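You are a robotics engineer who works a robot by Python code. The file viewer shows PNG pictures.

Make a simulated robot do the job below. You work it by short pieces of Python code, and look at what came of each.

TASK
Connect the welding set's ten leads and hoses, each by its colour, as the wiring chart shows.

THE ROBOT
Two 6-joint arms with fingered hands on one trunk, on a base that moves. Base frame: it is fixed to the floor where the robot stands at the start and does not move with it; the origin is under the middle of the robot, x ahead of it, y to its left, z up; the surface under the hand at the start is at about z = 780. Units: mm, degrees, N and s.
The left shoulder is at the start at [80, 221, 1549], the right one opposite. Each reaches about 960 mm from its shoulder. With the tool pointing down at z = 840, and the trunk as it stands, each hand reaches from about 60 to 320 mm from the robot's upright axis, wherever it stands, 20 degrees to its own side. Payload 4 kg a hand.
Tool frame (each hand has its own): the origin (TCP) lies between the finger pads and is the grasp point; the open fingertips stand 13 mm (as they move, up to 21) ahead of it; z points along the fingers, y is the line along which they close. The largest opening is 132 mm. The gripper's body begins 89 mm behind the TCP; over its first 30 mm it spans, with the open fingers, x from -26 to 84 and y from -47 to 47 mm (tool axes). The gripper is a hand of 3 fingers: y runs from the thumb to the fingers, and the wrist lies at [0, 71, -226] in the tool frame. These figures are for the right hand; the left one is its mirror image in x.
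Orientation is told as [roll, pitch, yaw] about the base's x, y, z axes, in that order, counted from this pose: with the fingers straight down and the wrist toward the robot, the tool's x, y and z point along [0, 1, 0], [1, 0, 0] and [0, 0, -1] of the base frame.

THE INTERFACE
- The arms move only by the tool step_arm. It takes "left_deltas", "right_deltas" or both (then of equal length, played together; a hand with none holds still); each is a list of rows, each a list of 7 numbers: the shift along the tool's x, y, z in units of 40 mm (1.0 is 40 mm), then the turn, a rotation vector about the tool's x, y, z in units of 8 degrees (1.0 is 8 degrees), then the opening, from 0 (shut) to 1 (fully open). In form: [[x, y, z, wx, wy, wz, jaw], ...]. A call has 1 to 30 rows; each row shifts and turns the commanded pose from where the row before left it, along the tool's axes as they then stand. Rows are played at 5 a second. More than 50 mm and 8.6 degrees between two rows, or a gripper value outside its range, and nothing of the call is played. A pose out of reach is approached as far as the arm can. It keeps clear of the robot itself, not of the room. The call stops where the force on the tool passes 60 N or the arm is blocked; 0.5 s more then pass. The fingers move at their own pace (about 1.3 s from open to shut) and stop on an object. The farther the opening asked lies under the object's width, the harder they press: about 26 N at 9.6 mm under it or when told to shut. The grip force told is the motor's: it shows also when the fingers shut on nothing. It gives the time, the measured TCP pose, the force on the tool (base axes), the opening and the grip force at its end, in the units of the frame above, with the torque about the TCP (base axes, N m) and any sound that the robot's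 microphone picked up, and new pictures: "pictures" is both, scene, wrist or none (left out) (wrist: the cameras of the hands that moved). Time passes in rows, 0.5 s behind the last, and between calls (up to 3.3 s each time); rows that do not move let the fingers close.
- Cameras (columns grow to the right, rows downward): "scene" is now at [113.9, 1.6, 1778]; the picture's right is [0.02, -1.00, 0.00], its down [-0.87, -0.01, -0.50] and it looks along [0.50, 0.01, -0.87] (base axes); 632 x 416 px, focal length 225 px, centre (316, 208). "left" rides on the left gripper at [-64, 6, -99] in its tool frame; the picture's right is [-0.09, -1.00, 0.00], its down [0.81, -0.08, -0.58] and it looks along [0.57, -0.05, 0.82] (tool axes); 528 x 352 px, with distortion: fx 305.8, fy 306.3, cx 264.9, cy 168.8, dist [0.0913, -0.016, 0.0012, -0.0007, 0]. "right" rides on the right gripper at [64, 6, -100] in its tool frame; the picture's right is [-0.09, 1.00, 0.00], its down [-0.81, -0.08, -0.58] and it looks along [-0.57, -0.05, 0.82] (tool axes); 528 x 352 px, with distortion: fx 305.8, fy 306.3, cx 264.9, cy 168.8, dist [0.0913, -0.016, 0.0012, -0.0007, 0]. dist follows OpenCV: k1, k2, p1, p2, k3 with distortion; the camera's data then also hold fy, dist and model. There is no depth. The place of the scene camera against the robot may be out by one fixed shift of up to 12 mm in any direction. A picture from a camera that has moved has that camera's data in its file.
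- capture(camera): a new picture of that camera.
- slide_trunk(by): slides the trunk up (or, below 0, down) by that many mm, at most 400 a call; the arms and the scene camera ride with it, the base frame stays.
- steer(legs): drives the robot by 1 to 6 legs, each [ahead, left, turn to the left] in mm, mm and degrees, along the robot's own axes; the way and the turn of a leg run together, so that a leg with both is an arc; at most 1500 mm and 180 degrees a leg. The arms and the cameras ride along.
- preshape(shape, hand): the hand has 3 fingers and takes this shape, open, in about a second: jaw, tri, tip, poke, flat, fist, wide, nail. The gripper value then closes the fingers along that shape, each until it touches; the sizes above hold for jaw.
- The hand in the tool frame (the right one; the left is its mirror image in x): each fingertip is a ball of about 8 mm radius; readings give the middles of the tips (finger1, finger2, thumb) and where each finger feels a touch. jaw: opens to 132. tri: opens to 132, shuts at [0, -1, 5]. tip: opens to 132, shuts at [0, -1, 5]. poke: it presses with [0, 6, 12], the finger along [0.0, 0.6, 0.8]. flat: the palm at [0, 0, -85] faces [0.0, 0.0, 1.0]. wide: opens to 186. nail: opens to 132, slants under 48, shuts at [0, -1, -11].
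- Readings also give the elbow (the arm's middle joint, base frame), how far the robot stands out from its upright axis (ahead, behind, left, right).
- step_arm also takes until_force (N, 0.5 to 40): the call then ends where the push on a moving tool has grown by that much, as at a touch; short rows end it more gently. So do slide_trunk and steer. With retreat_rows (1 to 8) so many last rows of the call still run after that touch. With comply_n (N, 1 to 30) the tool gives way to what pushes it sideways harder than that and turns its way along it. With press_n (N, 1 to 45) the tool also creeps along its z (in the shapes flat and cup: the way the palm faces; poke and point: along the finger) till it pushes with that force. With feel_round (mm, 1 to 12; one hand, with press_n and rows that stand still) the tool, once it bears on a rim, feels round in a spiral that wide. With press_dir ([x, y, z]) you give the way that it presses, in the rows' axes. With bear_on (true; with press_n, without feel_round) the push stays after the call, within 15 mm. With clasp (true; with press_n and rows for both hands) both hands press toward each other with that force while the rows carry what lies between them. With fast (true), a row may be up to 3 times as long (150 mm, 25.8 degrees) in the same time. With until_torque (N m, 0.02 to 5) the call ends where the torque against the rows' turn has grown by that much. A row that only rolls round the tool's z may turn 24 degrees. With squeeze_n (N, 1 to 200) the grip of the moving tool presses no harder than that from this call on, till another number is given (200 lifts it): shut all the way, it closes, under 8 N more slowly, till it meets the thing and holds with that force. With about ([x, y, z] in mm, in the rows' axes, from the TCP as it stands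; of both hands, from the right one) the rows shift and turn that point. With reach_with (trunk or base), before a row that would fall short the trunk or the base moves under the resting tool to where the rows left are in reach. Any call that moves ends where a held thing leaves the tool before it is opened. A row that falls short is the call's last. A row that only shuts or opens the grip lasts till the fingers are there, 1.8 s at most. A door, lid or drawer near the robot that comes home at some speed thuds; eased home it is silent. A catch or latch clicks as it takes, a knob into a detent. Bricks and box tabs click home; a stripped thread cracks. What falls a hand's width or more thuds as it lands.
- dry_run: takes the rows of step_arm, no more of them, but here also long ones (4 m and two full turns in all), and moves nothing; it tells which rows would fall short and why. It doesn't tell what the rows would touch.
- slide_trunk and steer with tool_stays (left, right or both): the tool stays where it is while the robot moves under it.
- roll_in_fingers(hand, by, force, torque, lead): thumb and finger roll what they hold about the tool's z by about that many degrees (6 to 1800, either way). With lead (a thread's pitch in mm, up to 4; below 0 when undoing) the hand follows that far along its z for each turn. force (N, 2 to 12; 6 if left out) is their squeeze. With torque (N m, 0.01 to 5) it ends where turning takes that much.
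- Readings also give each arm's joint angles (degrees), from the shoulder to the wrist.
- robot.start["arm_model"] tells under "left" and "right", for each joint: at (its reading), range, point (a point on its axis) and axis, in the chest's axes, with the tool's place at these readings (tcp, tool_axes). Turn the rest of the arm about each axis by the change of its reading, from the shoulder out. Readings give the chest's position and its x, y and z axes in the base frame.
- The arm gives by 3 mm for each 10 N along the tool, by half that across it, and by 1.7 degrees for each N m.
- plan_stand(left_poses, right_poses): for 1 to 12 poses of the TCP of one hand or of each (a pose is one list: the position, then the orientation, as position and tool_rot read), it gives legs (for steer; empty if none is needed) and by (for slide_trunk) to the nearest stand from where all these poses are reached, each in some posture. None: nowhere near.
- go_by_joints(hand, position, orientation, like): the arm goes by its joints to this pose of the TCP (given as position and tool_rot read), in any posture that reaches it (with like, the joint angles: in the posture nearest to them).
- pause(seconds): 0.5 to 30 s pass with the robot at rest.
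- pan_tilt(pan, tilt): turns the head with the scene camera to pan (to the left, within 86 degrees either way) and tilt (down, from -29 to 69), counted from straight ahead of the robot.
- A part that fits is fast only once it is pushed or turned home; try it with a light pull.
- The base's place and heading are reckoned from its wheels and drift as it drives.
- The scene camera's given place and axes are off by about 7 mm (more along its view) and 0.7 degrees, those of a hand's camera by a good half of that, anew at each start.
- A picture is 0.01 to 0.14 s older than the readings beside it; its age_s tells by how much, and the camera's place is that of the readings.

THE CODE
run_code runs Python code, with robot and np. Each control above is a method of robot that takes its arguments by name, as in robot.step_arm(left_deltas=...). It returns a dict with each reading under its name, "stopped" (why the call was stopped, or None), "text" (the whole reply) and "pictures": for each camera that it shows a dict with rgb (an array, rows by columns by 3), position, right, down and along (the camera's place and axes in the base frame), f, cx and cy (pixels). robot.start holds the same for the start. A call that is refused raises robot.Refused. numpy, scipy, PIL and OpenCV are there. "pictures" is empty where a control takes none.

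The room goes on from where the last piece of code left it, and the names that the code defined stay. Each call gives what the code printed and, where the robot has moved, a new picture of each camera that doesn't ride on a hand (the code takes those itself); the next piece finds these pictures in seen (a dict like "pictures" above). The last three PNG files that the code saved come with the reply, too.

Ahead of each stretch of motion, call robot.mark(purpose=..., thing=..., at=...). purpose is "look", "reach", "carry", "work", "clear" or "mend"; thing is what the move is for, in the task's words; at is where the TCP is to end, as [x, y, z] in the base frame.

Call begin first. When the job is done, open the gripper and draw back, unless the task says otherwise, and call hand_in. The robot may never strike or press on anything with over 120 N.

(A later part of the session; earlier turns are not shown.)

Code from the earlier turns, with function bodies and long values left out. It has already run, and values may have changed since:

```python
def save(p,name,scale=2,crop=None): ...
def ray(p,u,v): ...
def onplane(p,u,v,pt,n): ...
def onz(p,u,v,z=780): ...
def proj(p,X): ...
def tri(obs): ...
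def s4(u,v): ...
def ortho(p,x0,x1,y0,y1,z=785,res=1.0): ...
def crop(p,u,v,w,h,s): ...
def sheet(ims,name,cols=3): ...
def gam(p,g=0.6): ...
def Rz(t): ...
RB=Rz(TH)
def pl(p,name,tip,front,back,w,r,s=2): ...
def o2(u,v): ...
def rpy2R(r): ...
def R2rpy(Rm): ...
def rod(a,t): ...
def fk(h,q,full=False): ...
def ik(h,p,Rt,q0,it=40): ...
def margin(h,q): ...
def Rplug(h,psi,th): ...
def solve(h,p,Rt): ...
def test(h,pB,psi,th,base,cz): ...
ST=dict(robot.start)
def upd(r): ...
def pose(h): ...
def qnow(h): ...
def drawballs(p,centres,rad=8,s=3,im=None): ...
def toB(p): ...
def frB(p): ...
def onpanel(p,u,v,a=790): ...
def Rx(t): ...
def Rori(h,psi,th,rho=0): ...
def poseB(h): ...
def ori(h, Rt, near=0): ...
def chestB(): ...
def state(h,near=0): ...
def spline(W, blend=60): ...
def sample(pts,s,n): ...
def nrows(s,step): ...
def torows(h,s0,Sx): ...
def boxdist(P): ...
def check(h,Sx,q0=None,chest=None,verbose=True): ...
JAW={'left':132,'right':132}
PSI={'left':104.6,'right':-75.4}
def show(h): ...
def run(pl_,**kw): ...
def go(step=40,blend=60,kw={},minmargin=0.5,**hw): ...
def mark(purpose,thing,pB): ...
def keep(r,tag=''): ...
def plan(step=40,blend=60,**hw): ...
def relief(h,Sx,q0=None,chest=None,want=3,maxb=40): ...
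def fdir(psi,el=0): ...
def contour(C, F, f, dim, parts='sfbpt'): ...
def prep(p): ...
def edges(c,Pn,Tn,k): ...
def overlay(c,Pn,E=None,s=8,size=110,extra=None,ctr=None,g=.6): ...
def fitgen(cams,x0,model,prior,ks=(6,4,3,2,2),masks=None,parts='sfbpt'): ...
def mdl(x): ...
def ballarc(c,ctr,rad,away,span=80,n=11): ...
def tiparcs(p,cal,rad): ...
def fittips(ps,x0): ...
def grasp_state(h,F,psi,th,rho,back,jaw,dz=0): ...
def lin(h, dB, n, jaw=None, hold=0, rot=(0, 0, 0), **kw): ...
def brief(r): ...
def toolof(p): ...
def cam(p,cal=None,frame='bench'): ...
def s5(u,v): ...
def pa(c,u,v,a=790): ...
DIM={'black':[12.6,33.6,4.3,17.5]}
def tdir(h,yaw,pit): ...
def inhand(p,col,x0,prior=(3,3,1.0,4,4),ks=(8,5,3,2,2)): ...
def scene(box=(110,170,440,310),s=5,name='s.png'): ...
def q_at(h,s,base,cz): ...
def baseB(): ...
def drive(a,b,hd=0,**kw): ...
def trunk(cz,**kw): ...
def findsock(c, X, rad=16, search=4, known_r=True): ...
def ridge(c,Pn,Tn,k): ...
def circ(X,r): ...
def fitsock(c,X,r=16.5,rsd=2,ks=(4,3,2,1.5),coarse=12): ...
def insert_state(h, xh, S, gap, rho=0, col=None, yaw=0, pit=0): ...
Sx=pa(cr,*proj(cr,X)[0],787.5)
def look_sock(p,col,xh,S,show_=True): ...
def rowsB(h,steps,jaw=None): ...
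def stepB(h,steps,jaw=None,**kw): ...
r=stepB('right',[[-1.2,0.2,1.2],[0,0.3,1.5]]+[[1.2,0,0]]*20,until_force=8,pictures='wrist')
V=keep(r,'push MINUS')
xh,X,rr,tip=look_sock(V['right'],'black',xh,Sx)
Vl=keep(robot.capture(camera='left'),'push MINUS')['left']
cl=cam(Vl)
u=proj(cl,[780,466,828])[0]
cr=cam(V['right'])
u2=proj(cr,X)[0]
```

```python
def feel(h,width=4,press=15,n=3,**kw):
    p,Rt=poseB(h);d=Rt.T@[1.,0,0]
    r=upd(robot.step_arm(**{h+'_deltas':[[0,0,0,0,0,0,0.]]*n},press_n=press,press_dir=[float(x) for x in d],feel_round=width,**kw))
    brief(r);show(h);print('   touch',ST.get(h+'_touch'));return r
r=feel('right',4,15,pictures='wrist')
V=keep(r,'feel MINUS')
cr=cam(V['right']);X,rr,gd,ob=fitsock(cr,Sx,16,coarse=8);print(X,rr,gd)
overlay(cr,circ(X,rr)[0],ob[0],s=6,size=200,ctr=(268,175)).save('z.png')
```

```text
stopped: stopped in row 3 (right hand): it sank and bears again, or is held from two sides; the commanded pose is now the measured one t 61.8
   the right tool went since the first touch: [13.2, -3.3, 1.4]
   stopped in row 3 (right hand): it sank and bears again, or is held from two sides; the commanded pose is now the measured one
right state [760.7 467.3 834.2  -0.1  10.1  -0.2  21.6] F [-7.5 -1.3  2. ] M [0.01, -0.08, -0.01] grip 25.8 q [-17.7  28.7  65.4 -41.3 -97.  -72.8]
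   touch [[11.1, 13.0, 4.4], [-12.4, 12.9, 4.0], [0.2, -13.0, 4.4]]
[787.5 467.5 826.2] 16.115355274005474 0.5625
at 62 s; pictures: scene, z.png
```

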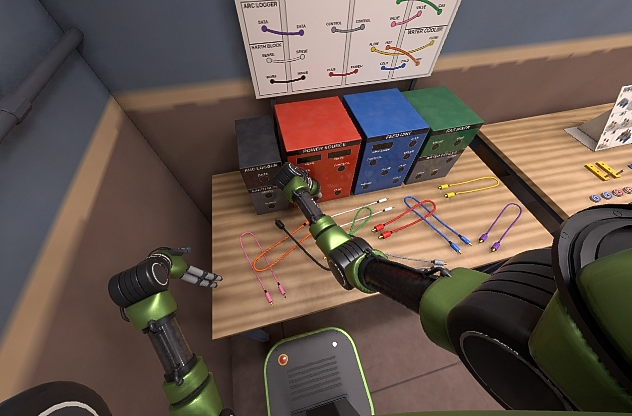

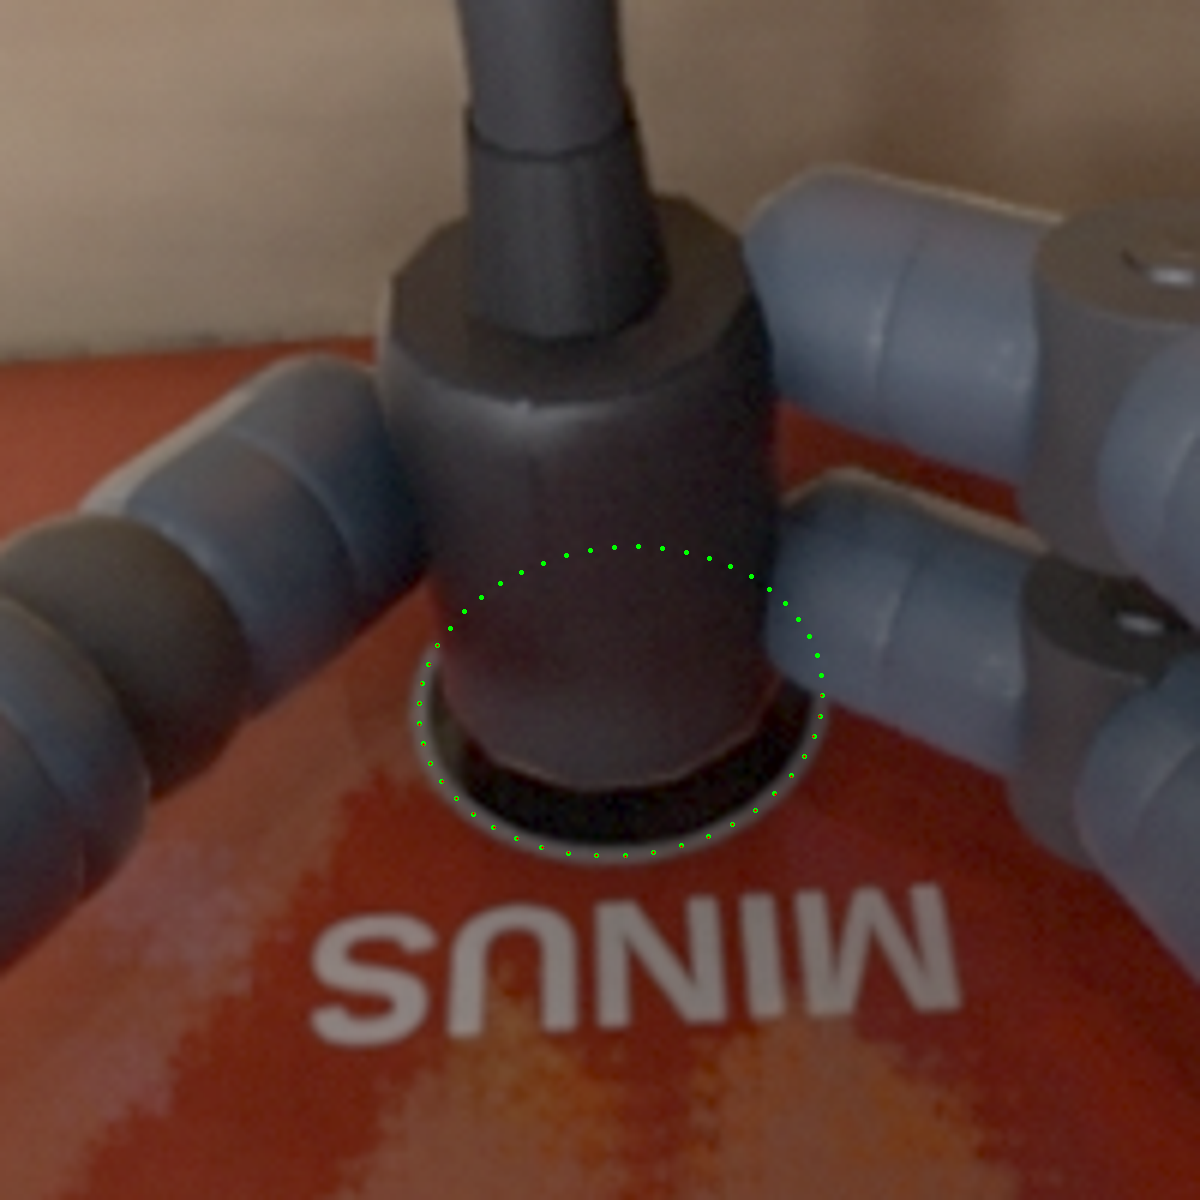

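```python
r=stepB('right',[[1.0,-0.1,0.1]]*10,until_force=20,pictures='wrist')
print(r['text'])
V=keep(r,'home MINUS')
cr=cam(V['right']);X,rr,gd,ob=fitsock(cr,Sx,16,coarse=8);print(X,rr,gd)
overlay(cr,circ(X,rr)[0],ob[0],s=6,size=200,ctr=(268,175)).save('z.png')
```

```text
stopped: None t 64.0
   heard: snap
right state [765.3 466.1 833.8   0.    9.6  -0.2  21.6] F [-15.2   2.1   0.9] M [0.04, 0.0, 0.06] grip 26.0 q [-17.4  30.   63.3 -41.2 -96.4 -72.8]
   touch [[11.0, 12.3, 3.7], [-12.2, 14.7, 4.2], [0.2, -12.1, 3.3]]
time: 64.0
left_position: [735.3, 687.0, 941.2]
left_tool_rot: [22.1, 0.0, -159.5]
left_ft_force: [0.2, -0.3, -0.1]
left_moment: [0.0, 0.02, -0.07]
left_gripper_width: 131.9
left_finger_force: 0.0
left_shape: jaw
left_fingertips: [[-11.7, 73.5, 5.7], [12.1, 74.3, 4.6], [-0.2, -74.9, 5.6]]
left_joint angles: [15.7, -15.4, 0.0, 135.9, 3.3, -75.8, -151.9]
left_elbow: [326.8, 736.3, 1011.0]
right_position: [858.1, 258.1, 833.8]
right_tool_rot: [-9.6, 0.2, 75.4]
right_ft_force: [-14.2, 5.9, 0.9]
right_moment: [0.04, -0.01, 0.06]
right_gripper_width: 21.6
right_finger_force: 26.0
right_shape: jaw
right_fingertips: [[12.1, 17.7, 3.9], [-11.3, 18.5, 3.9], [-0.2, -17.7, 3.4]]
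right_touch: [[11.0, 12.3, 3.7], [-12.2, 14.7, 4.2], [0.2, -12.1, 3.3]]
right_joint angles: [-17.4, 30.0, 0.0, 63.3, -41.2, -96.4, -72.8]
right_elbow: [495.4, 317.8, 1077.0]
right joints allow a turn about the tool's z of: [60.0, -90.0]
trunk travel left (down, up): [-633.0, 207.0]
robot x, y, heading: [255.0, 545.3, -14.8]
stands out: [678.0, 290.0, 368.0, 310.0]
chest position: [254.7, 544.6, 1380.6]
chest axes: [[0.9672, -0.254, -0.0002], [0.254, 0.9672, -0.0007], [0.0003, 0.0006, 1.0]]
head pan, tilt: [-14.0, 55.9]
heard: snap
[787.5 466.9 826.6] 16.184693311151726 0.5
at 64 s; pictures: scene, z.png
```

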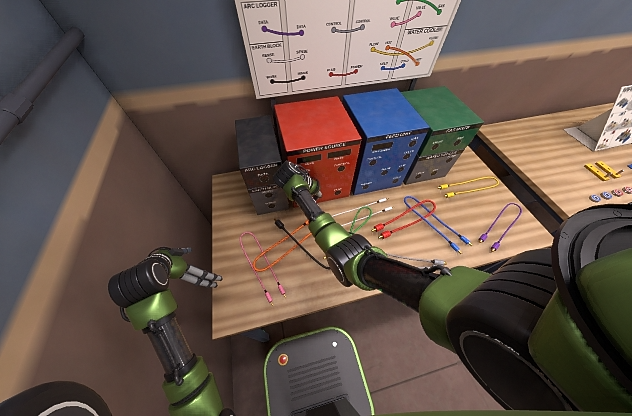

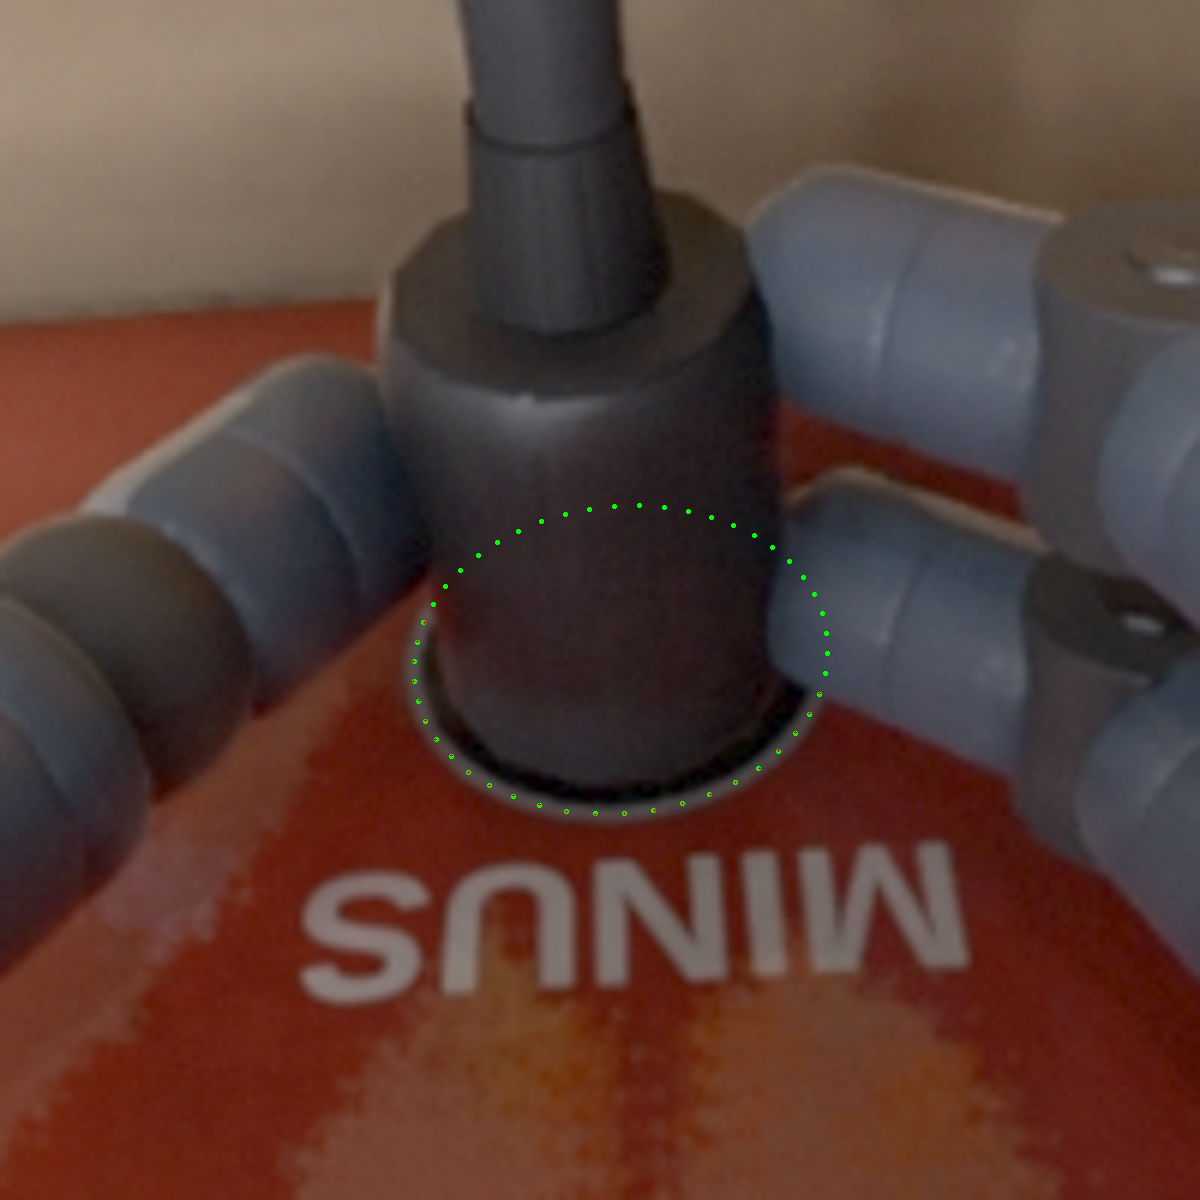

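```python
r=stepB('right',[[-2.0,0.3,0],[-2,0.2,0],[-1.5,0,0],[-1.3,0,0],[0,0,0],[0,0,0]],pictures='wrist')
V=keep(r,'pull MINUS')
cr=cam(V['right']);X,rr,gd,ob=fitsock(cr,Sx,16,coarse=8);print(X,rr,gd)
overlay(cr,circ(X,rr)[0],ob[0],s=4,size=200,ctr=(268,175)).save('z.png')
```

```text
stopped: None t 65.3
right state [764.6 465.4 834.6  -0.1  10.3  -0.1  21.3] F [-1.9  1.9 -0.9] M [-0.01, -0.07, 0.05] grip 26.1 q [-17.5  29.2  64.8 -41.3 -96.6 -72.7]
   touch [[10.6, 13.4, 3.3], [-12.6, 14.0, 4.3], [0.1, -11.6, 3.8]]
[787.5 467.  826.9] 16.151831001846194 0.5208333333333334
at 65 s; pictures: scene, z.png
```

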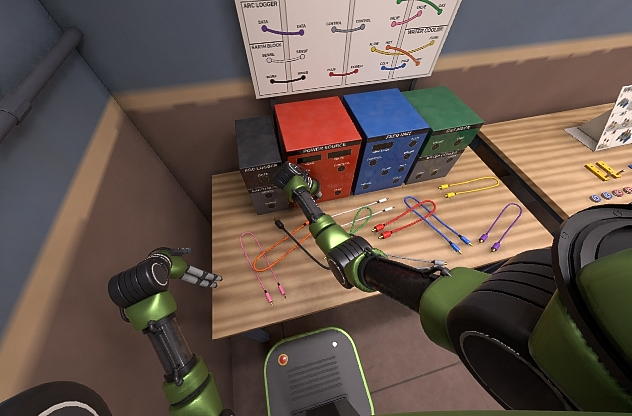

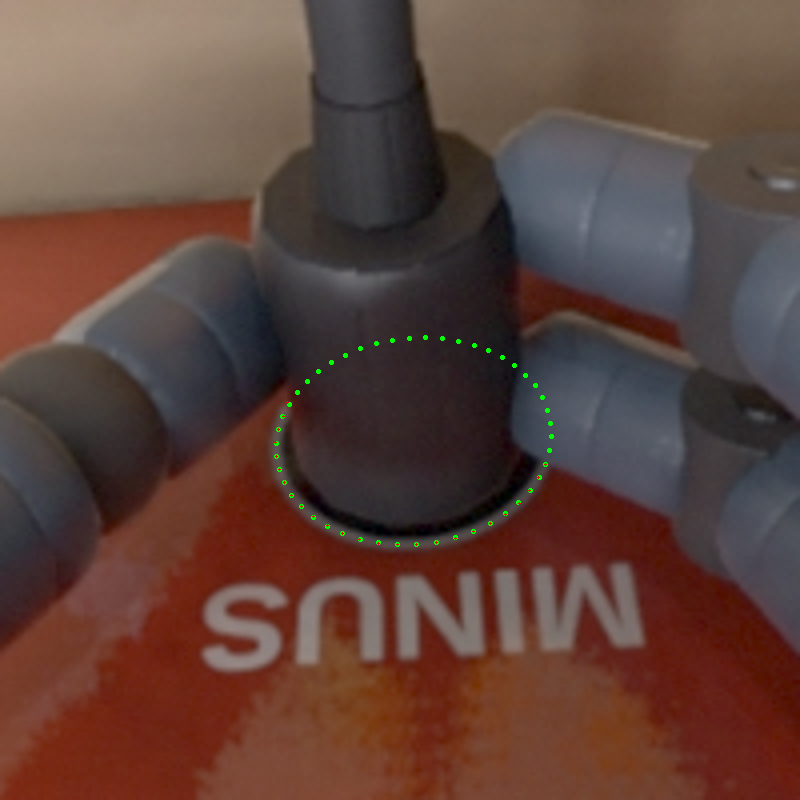

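```python
r=stepB('right',[[-1.5,0.3,0],[-1.5,0.3,0],[0,0,0],[0,0,0]],pictures='wrist')
V=keep(r,'pull MINUS')
cr=cam(V['right']);X,rr,gd,ob=fitsock(cr,Sx,16,coarse=8);print(X,rr,gd)
Vl=keep(robot.capture(camera='left'),'pull MINUS')['left'];cl=cam(Vl)
x,sd,obs=fitgen([cl],[*onz(cl,478/2,396/2,792.6),20],lambda x:(x[:3],fdir(x[3]),DIM['black']),[10,10,.01,20]);print(x,sd)
sheet([overlay(cr,circ(X,rr)[0],ob[0],s=4,size=200,ctr=(268,175)),overlay(cl,contour(cl['position'],x[:3],fdir(x[3]),DIM['black'])[0],obs[0][0],s=8,size=100)],'z.png',2)
```

```text
stopped: None t 66.2
right state [764.2 465.5 834.8  -0.1  10.4   0.   21.3] F [ 5.2  0.5 -1.9] M [-0.0, -0.07, -0.03] grip 25.6 q [-17.6  28.8  65.4 -41.4 -96.7 -72.7]
   touch [[11.0, 13.0, 3.9], [-11.8, 14.1, 3.3], [0.3, -11.4, 4.2]]
[787.5 466.6 826.8] 16.17817206632072 0.5208333333333334
[721.5 585.7 792.6  27.1] [0.5 0.6 0.  2.1]
at 66 s; pictures: scene, z.png
```

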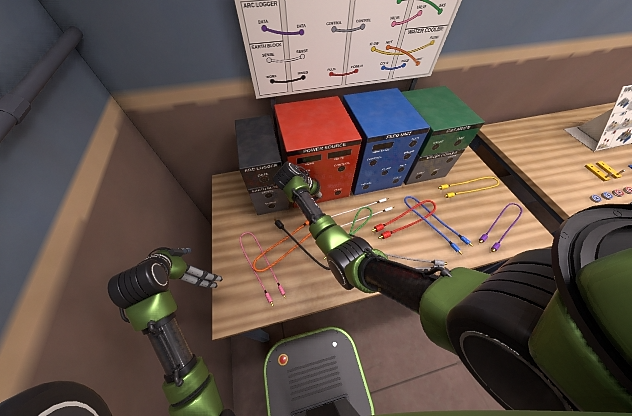

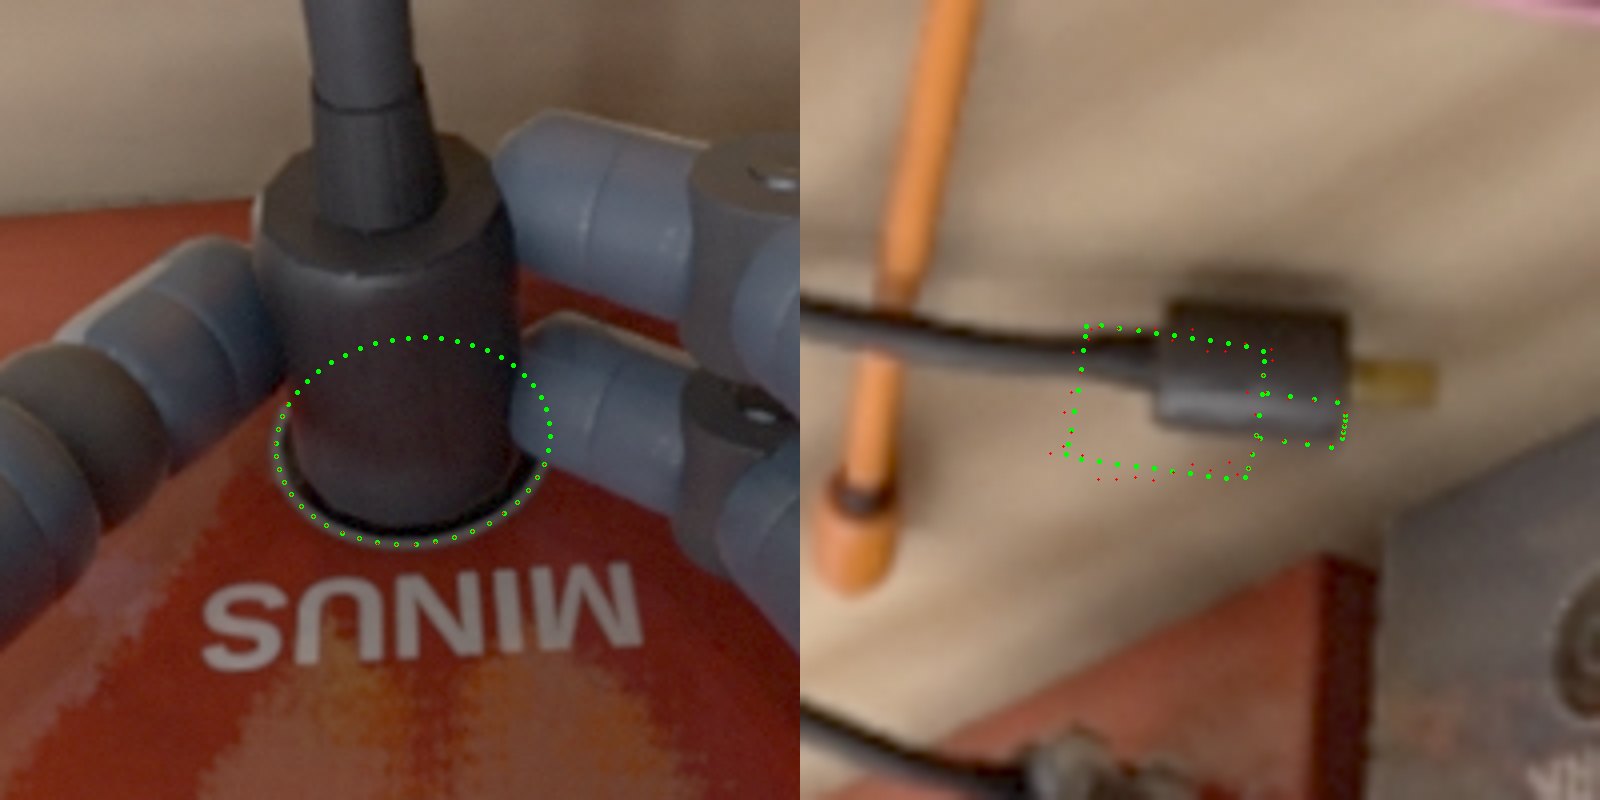

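```python
RS=15.6;PA=784.1
def fitplug(c,col,F0,psi0,z=None,ks=(8,5,3,2,2),free=False,size=160,s=5):
    D=DIM[col];z=780+D[0] if z is None else z
    if free:
        m=lambda x:(x[:3],fdir(x[3]),x[4:8]);x,sd,obs=fitgen([c],[F0[0],F0[1],z,psi0,*D],m,[10,10,.01,20,2,5,1,4],ks)
    else:
        m=lambda x:(x[:3],fdir(x[3]),D);x,sd,obs=fitgen([c],[F0[0],F0[1],z,psi0],m,[10,10,.01,20],ks)
    return x,overlay(c,contour(c['position'],*m(x))[0],obs[0][0],s=s,size=size)
u=proj(cl,x[:3])[0]+[11.5,-4.6]
xb,im=fitplug(cl,'black',onz(cl,*u,792.6),30,ks=(4,3,2,2));print(xb)
g=grasp_state('right',xb[:3],xb[3],14,2,19.5,40);g1=g.copy();g1[2]+=30;g1[:3]-=6*fdir(xb[3])
mark('clear','black lead',[750,470,890])
r=stepB('right',[[0,0,0]],jaw=42,pictures='none')
s=state('right',0)
mark('reach','black lead',g)
r=go(step=30,right=[[s[0]-10,s[1],s[2]+45,0,11,0,42],[g1[0],g1[1]-10,g1[2]+50,g1[3],14,2,40],g1],kw=dict(pictures='wrist'))
V=keep(r,'pre black2');cr=cam(V['right'])
xb2,im2=fitplug(cr,'black',xb[:3],xb[3],ks=(20,12,8,5,3,2));print(xb2)
sheet([im,im2],'z.png',2);save(gam(V['right'],.7),'r.png',2)
```

```text
[725.5 608.8 792.6  32.7]
stopped: None t 68.2
right state [764.1 465.5 835.5  -0.1  10.3  -0.1  42.7] F [-0.3 -0.1  0.6] M [0.04, 0.04, 0.0] grip 0.0 q [-17.6  28.9  65.2 -41.4 -96.7 -72.7]
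   touch None
right rows 11 ik err 0.0 min margin 14.4 at 2 [ -19.3   26.2   76.5  -41.9 -100.6  -79.9] end [-29.8  19.   79.1 -37.5 -83.9 -88.4] clear [ 14.1  17.1  84.3   7.4  13.4 326.5 187.3]
stopped: None t 70.9
right state [701.7 595.2 826.9  32.8  13.6   2.   41.1] F [0.1 0.4 0.4] M [-0.03, -0.02, -0.02] grip 0.0 q [-30.1  18.4  80.  -37.6 -84.3 -88.5]
[725.4 609.3 792.6  26.8]
at 71 s; pictures: scene, z.png, r.png
```

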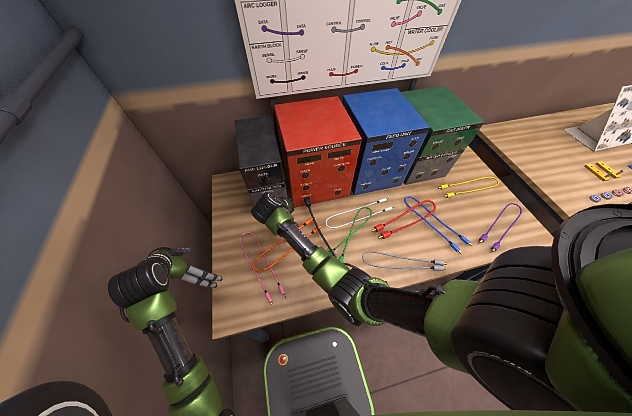

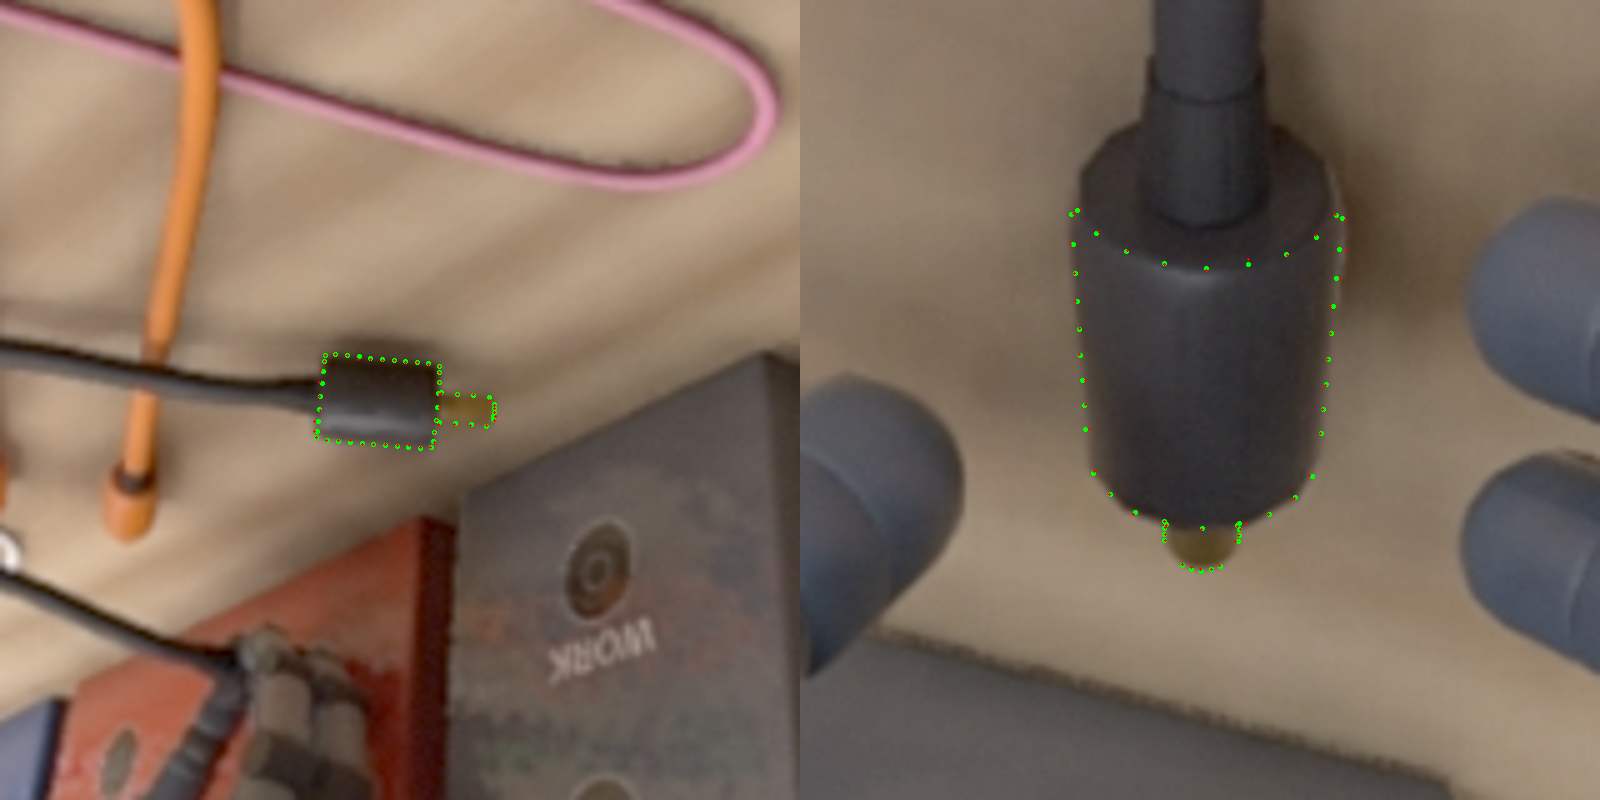

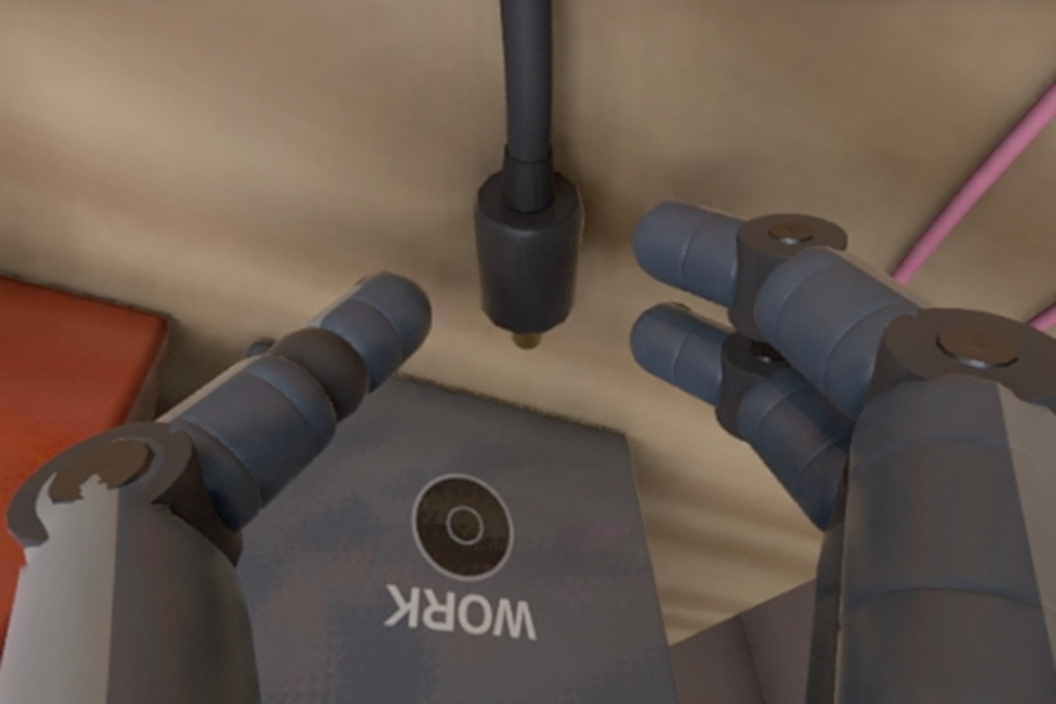

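```python
def sock3(c,S,coarse=8):
    # socket centre with its depth taken from the ring's size
    X,rr,gd,ob=fitsock(c,S,RS,coarse=coarse)
    o=c['position'];return o+(X-o)*RS/rr,gd,X,rr,ob
print(sock3(cr,[PA,617,831])[:4])
def descend(h,g,jaw,under=5):
    s=state(h,PSI[h]);s[6]=JAW[h];g=np.array(g,float);g[6]=jaw
    top=g.copy();top[2]+=4
    d=max(np.linalg.norm(top[:3]-s[:3])/4.8,np.abs(top[3:6]-s[3:6]).max()/1.5);n=max(2,int(np.ceil(d)))
    Sx=[]
    for i in range(1,n+1):
        t=i/n;u=min(1,t*1.35);u=u*u*(3-2*u)*0.5+0.5*u;w=s+(top-s)*u;w[2]=s[2]+(top[2]-s[2])*t;Sx.append(w)
    for k in range(1,int((4+under)/1.5)+1):
        w=top.copy();w[2]-=1.5*k;Sx.append(w)
    Q,e,mg=check(h,np.array(Sx));assert e<2 and mg>0
    r=upd(robot.step_arm(**{h+'_deltas':torows(h,s,Sx)},until_force=2.5,pictures='wrist'));JAW[h]=jaw;PSI[h]=g[3]
    brief(r);show(h);print('   touch',r.get(h+'_touch'));return r
def tips_rel(h,x):
    p,Rt=poseB(h)
    for t in ST[h+'_fingertips']:
        d=p+Rt@np.array(t)-x[:3];print('   along',(d@fdir(x[3])).round(1),'side',(d@fdir(x[3]+90)).round(1),'up',d[2].round(1))
def close(h,shift=(0,0,0)):
    r=stepB(h,[shift,[0,0,0]],jaw=0,pictures='wrist');print('   tips',ST[h+'_fingertips']);return r
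g=grasp_state('right',xb2[:3],xb2[3],14,2,21,36,dz=-1);print(g)
r=descend('right',g,36)
V=keep(r,'at black2');cr=cam(V['right'])
xb3,im=fitplug(cr,'black',xb2[:3],xb2[3]);print(xb3);tips_rel('right',xb3)
im.save('z.png')
```

```text
(array([784. , 616.6, 829.8]), np.float64(1.0), array([784.1, 616.7, 829.7]), np.float64(15.607801231701712))
[705.6 599.2 796.4  26.8  14.    2.   36. ]
right rows 12 ik err 0.0 min margin 30.2 at 3 [-30.7  20.8  73.4 -38.9 -84.8 -81. ] end [-30.7  21.2  69.9 -39.2 -82.6 -78.6] clear [ 73.5  91.  138.1  64.4 106.5 386.6 264.2]
stopped: stopped in row 10 (right hand): the force on the tool changed by as much as was asked; the commanded pose now lies on the row's line, as far along as the tool got t 73.5
   stopped in row 10 (right hand): the force on the tool changed by as much as was asked; the commanded pose now lies on the row's line, as far along as the tool got
right state [705.1 598.9 796.8  26.8  14.2   2.1  35.1] F [-0.4 -0.   0.9] M [0.04, -0.01, 0.0] grip 0.2 q [-30.9  20.1  72.6 -39.1 -83.6 -79.3]
   touch None
[724.7 608.2 792.6  28. ]
   along -31.6 side 27.7 up -3.7
   along -8.1 side 26.6 up 2.8
   along -21.1 side -25.9 up -0.3
at 73 s; pictures: scene, z.png
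```

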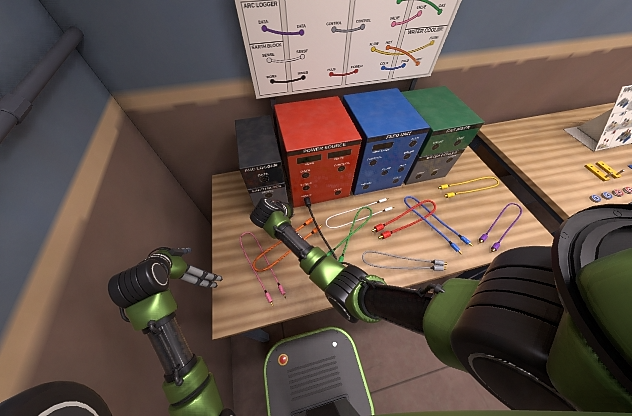

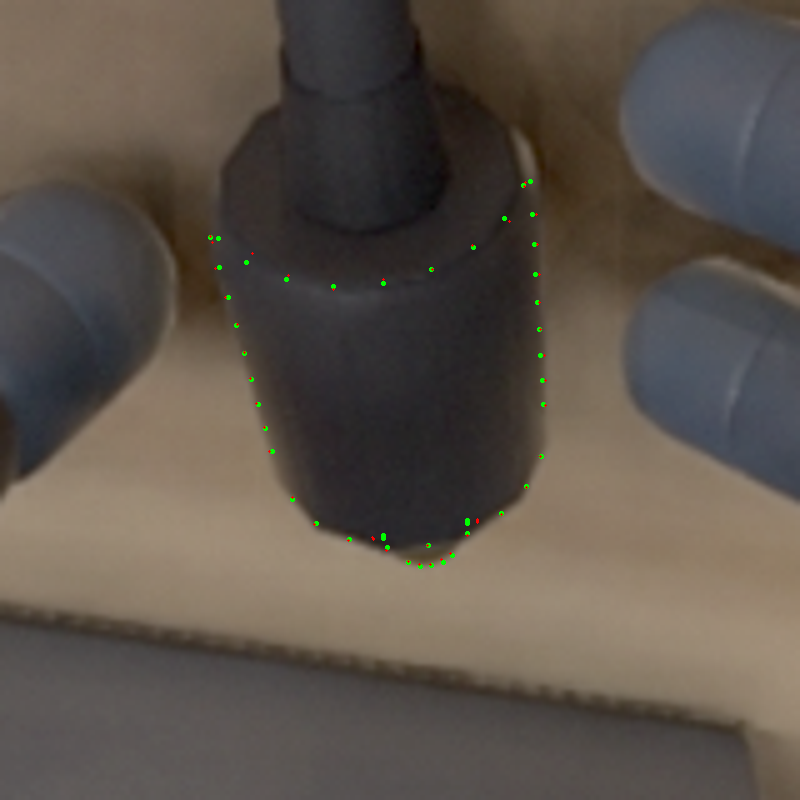

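```python
r=close('right')
V=keep(r,'grip black2')
xh,sd,im=inhand(V['right'],'black',[-19.5,1,9,0,14],prior=(5,5,5,5,8));print(xh)
Sx=np.array([784,616.6,829.8])
s=insert_state('right',xh,Sx,38,rho=5);print(s)
s0=state('right',20)
mark('carry','black lead',s+[38,0,0,0,0,0,0])
r=go(step=20,right=[[s0[0]+2,s0[1]+2,s0[2]+24,s0[3]-5,s0[4],s0[5],0],s],kw=dict(pictures='wrist'))
V=keep(r,'pre WORK');print(ST.get('right_touch'))
def look_sock(p,col,xh,S,ks=(5,3,2,2)):
    h=p['hand'];c=cam(p)
    xh,sd,im=inhand(p,col,xh,prior=(3,3,3,4,5),ks=ks)
    X3,gd,X,rr,ob=sock3(c,S)
    tp,Rt=p['_t'];tp,Rt=toB(tp),RB.T@Rt;f=Rt@tdir(h,xh[3],xh[4]);F=tp+Rt@xh[:3];tip=F+f*DIM[col][3]
    print('inhand',xh,'| socket',X,'by size',X3,'good',round(gd,2),'| tip',tip,'dir',np.degrees(np.arcsin(f[1:])),'| miss',X-tip,X3-tip)
    sheet([im,overlay(c,circ(X,rr)[0],ob[0],s=4,size=200)],'z.png',2)
    return xh,X3,tip,f
xh,X3,tip,f=look_sock(V['right'],'black',xh,Sx)
```

```text
stopped: None t 75.0
right state [705.  598.8 796.9  26.8  14.2   2.1  20. ] F [0.3 0.1 0.6] M [0.02, -0.0, 0.07] grip 18.1 q [-30.9  20.1  72.6 -39.1 -83.6 -79.3]
   touch [[8.7, 12.4, 3.7], [-12.4, 12.3, 4.3], [0.1, -12.1, 2.7]]
   tips [[12.0, 17.6, 5.6], [-12.4, 18.1, 5.3], [0.3, -18.2, 3.1]]
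[-20.2   0.6   8.1  -1.3  17.7]
[724.3 615.3 831.3   1.3  17.9   5.    0. ]
right rows 10 ik err 0.0 min margin 16.5 at 9 [-32.5  28.   65.8 -38.4 -98.5 -56.1] end [-32.5  28.   65.8 -38.4 -98.5 -56.1] clear [ 67.3  76.7 133.8  45.7  81.1 356.7 236.4]
stopped: None t 77.4
right state [723.5 615.5 830.6   1.2  17.7   5.1  20.4] F [-0.   0.4 -0.9] M [0.0, -0.04, 0.06] grip 25.6 q [-32.7  27.2  67.2 -38.4 -99.1 -56.2]
[[9.1, 13.0, 3.5], [-11.9, 13.9, 5.0], [-0.2, -12.0, 3.1]]
inhand [-22.    0.2   9.3  -1.7  16.2] | socket [784.  616.4 829.4] by size [783.8 616.4 829.5] good 0.81 | tip [764.2 616.1 828.8] dir [-0.6  1.3] | miss [19.8  0.3  0.5] [19.6  0.3  0.6]
at 77 s; pictures: scene, z.png
```

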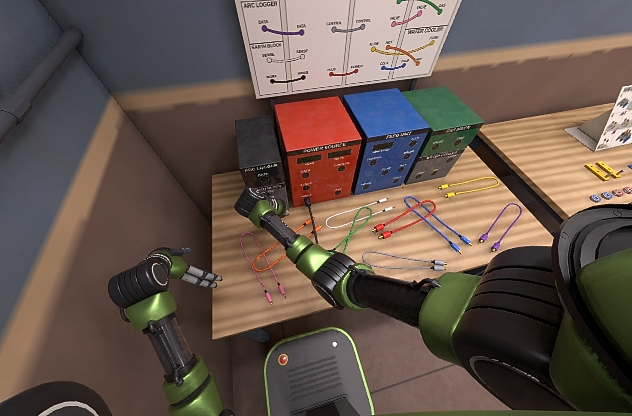

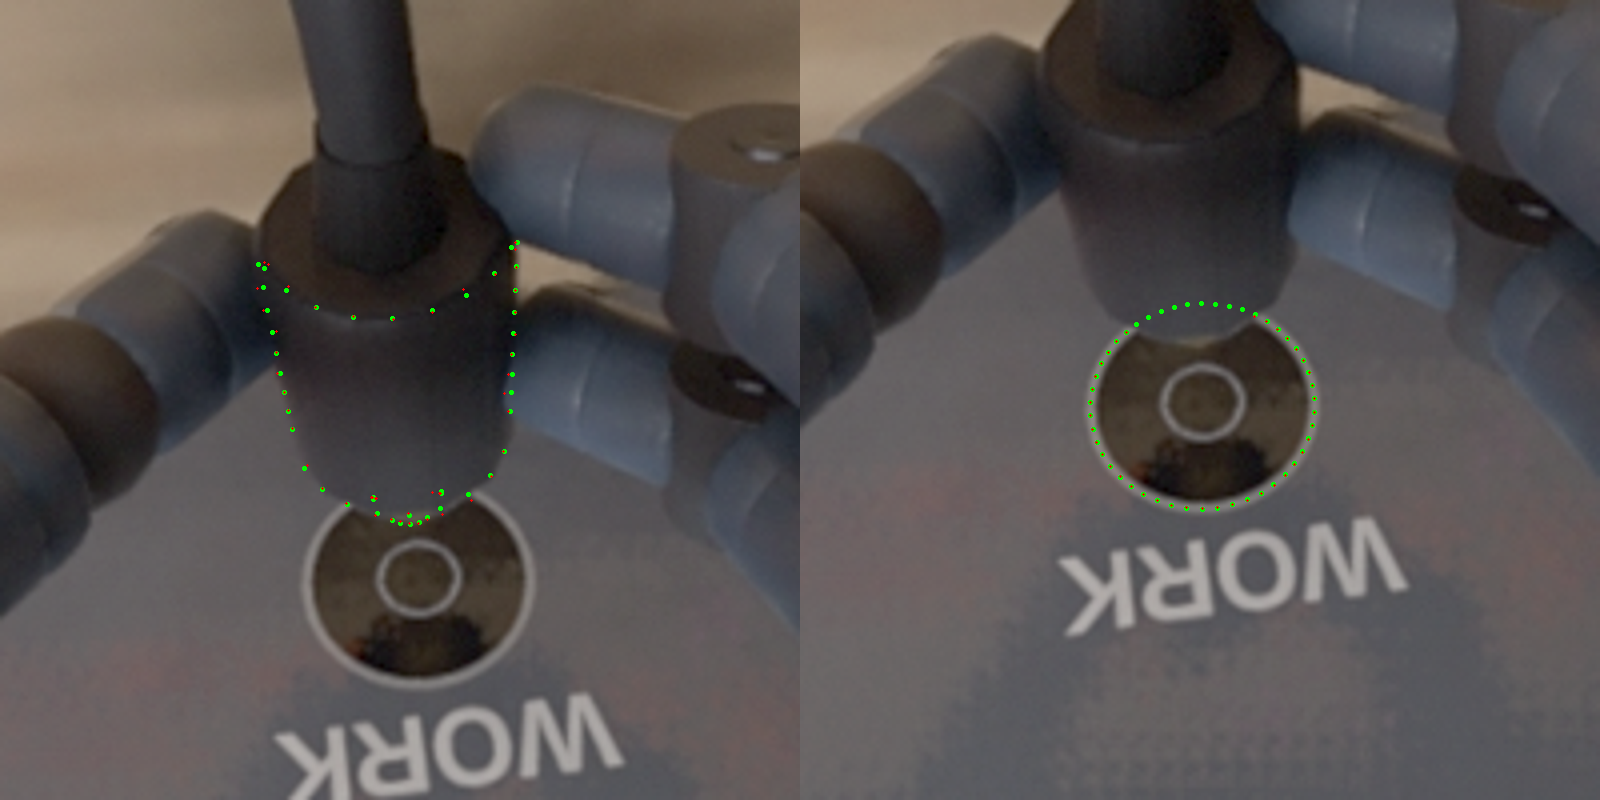

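```python
def push_in(h,miss,Lp,force=9,dz=0.0):
    m=np.array(miss,float)+[0,0,dz];n=max(2,int(np.ceil((m[0]-3)/4.5)))
    st=[[(m[0]-3)/n,m[1]/n,m[2]/n]]*n+[[1.2,0,0]]*4+[[2.0,0,0]]*int((Lp+4)/2)
    a0=state(h)[0];r=stepB(h,st,until_force=force,pictures='wrist')
    dep=state(h)[0]-a0-m[0];print('   depth',round(dep,1));return r,dep,a0+m[0]
mark('work','black lead',[761,616,831])
r,dep,a_touch=push_in('right',X3-tip,17.5)
V=keep(r,'push WORK');cr=cam(V['right']);X,rr,gd,ob=fitsock(cr,X3,RS,coarse=6)
overlay(cr,circ(X,rr)[0],ob[0],s=5,size=200,ctr=(268,175)).save('z.png')
```

```text
stopped: stopped in row 17 (right hand): the force on the tool changed by as much as was asked; the commanded pose now lies on the row's line, as far along as the tool got t 81.3
   stopped in row 17 (right hand): the force on the tool changed by as much as was asked; the commanded pose now lies on the row's line, as far along as the tool got
right state [755.2 616.8 832.1   1.2  17.7   5.1  20.4] F [-2.3  0.1  0.3] M [0.01, -0.07, 0.05] grip 25.9 q [-31.   32.7  58.4 -38.2 -95.5 -55.4]
   touch [[8.5, 13.6, 2.7], [-12.0, 13.4, 4.9], [0.1, -11.0, 3.9]]
   depth 12.1
at 81 s; pictures: scene, z.png
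```

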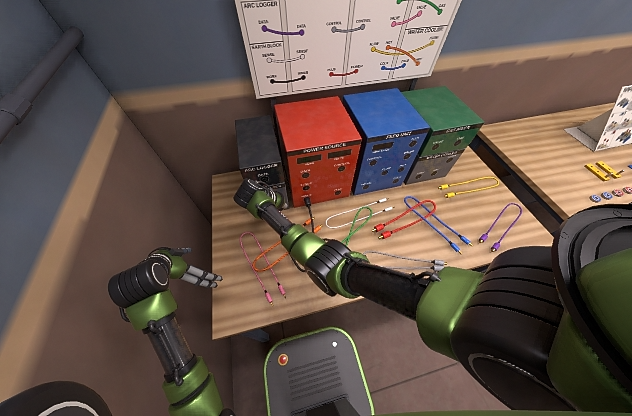

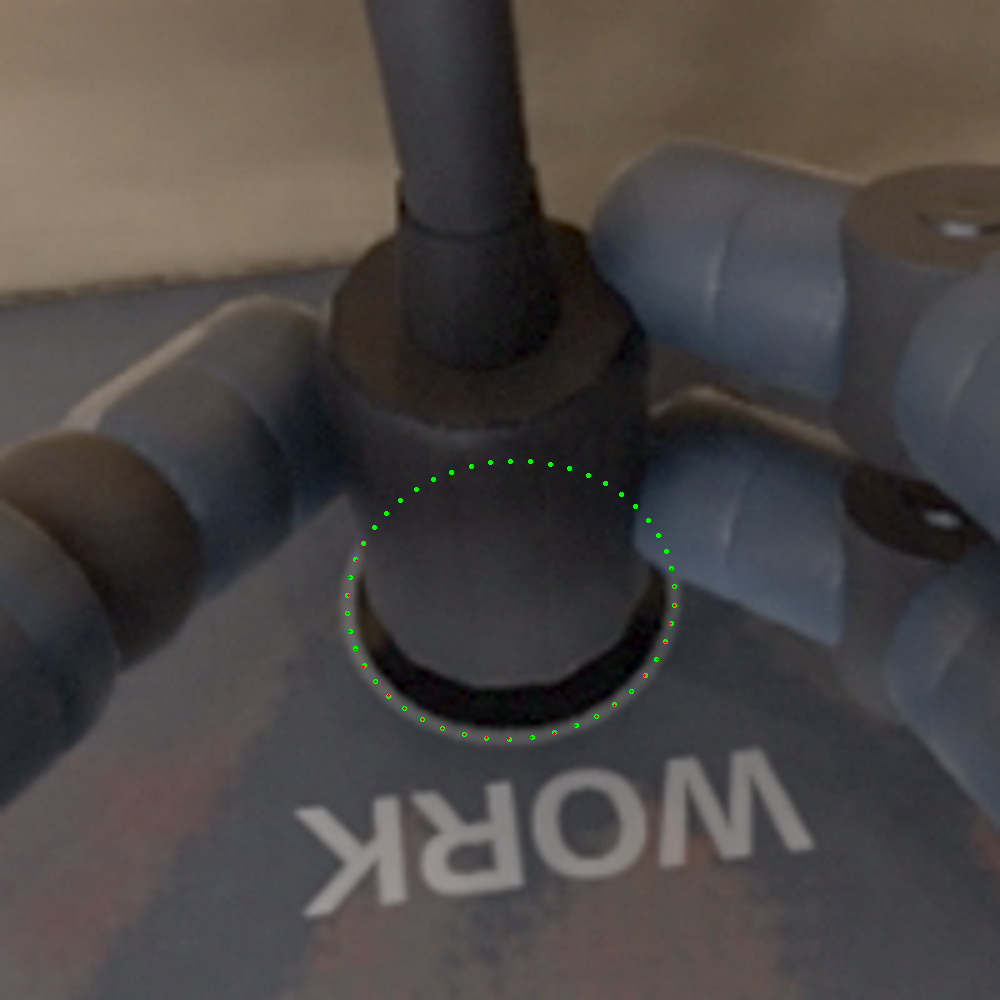

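```python
def Fb(h): return np.array(ST[h+'_ft_force'])@RB
def home(h,dist=13,force=24):
    n=int(np.ceil(dist/1.5));r=stepB(h,[[dist/n,0,0]]*n,until_force=force,pictures='wrist')
    return r,('snap' in r['text'] or 'click' in r['text'])
def pull(h,want=4.0,k=2.1):
    F=Fb(h);a0=state(h)[0];d=(want-F[0])/k;n=max(2,int(np.ceil(d/2.5)))
    lat=np.clip(F[1:]/4,-1,1)
    r=stepB(h,[[-d/n,lat[0]/n,lat[1]/n]]*n+[[0,0,0]]*2,pictures='wrist')
    print('   pull',Fb(h)[0].round(1),'N; moved',round(state(h)[0]-a0,1));return r
def seat_pic(r,h,S,tag):
    V=keep(r,tag);c=cam(V[h]);X,rr,gd,ob=fitsock(c,S,RS,coarse=6)
    return overlay(c,circ(X,rr)[0],ob[0],s=4,size=200,ctr=(268,175))
r,snap=home('right');im1=seat_pic(r,'right',X3,'home WORK');print('depth',state('right')[0]-a_touch)
if snap:
    r=pull('right');im2=seat_pic(r,'right',X3,'pull WORK');sheet([im1,im2],'z.png',2)
else: im1.save('z.png')
```

```text
stopped: None t 83.5
   heard: snap
right state [762.1 616.1 832.1   1.3  17.1   5.   20.6] F [-17.1   0.2   0.1] M [-0.03, -0.05, -0.02] grip 25.4 q [-30.6  34.5  55.1 -38.  -94.5 -55.3]
   touch [[8.2, 13.4, 2.4], [-11.5, 14.0, 4.9], [-0.1, -11.5, 3.0]]
depth 19.037885767217745
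stopped: None t 84.9
right state [759.4 616.3 833.5   1.2  17.8   5.1  20.6] F [ 2.6 -0.7 -2.7] M [0.04, -0.02, 0.0] grip 26.1 q [-30.9  33.2  57.5 -38.2 -95.1 -55.2]
   touch [[9.3, 13.5, 2.3], [-11.2, 12.9, 4.8], [0.9, -11.9, 3.1]]
   pull 2.6 N; moved -2.7
at 85 s; pictures: scene, z.png
```

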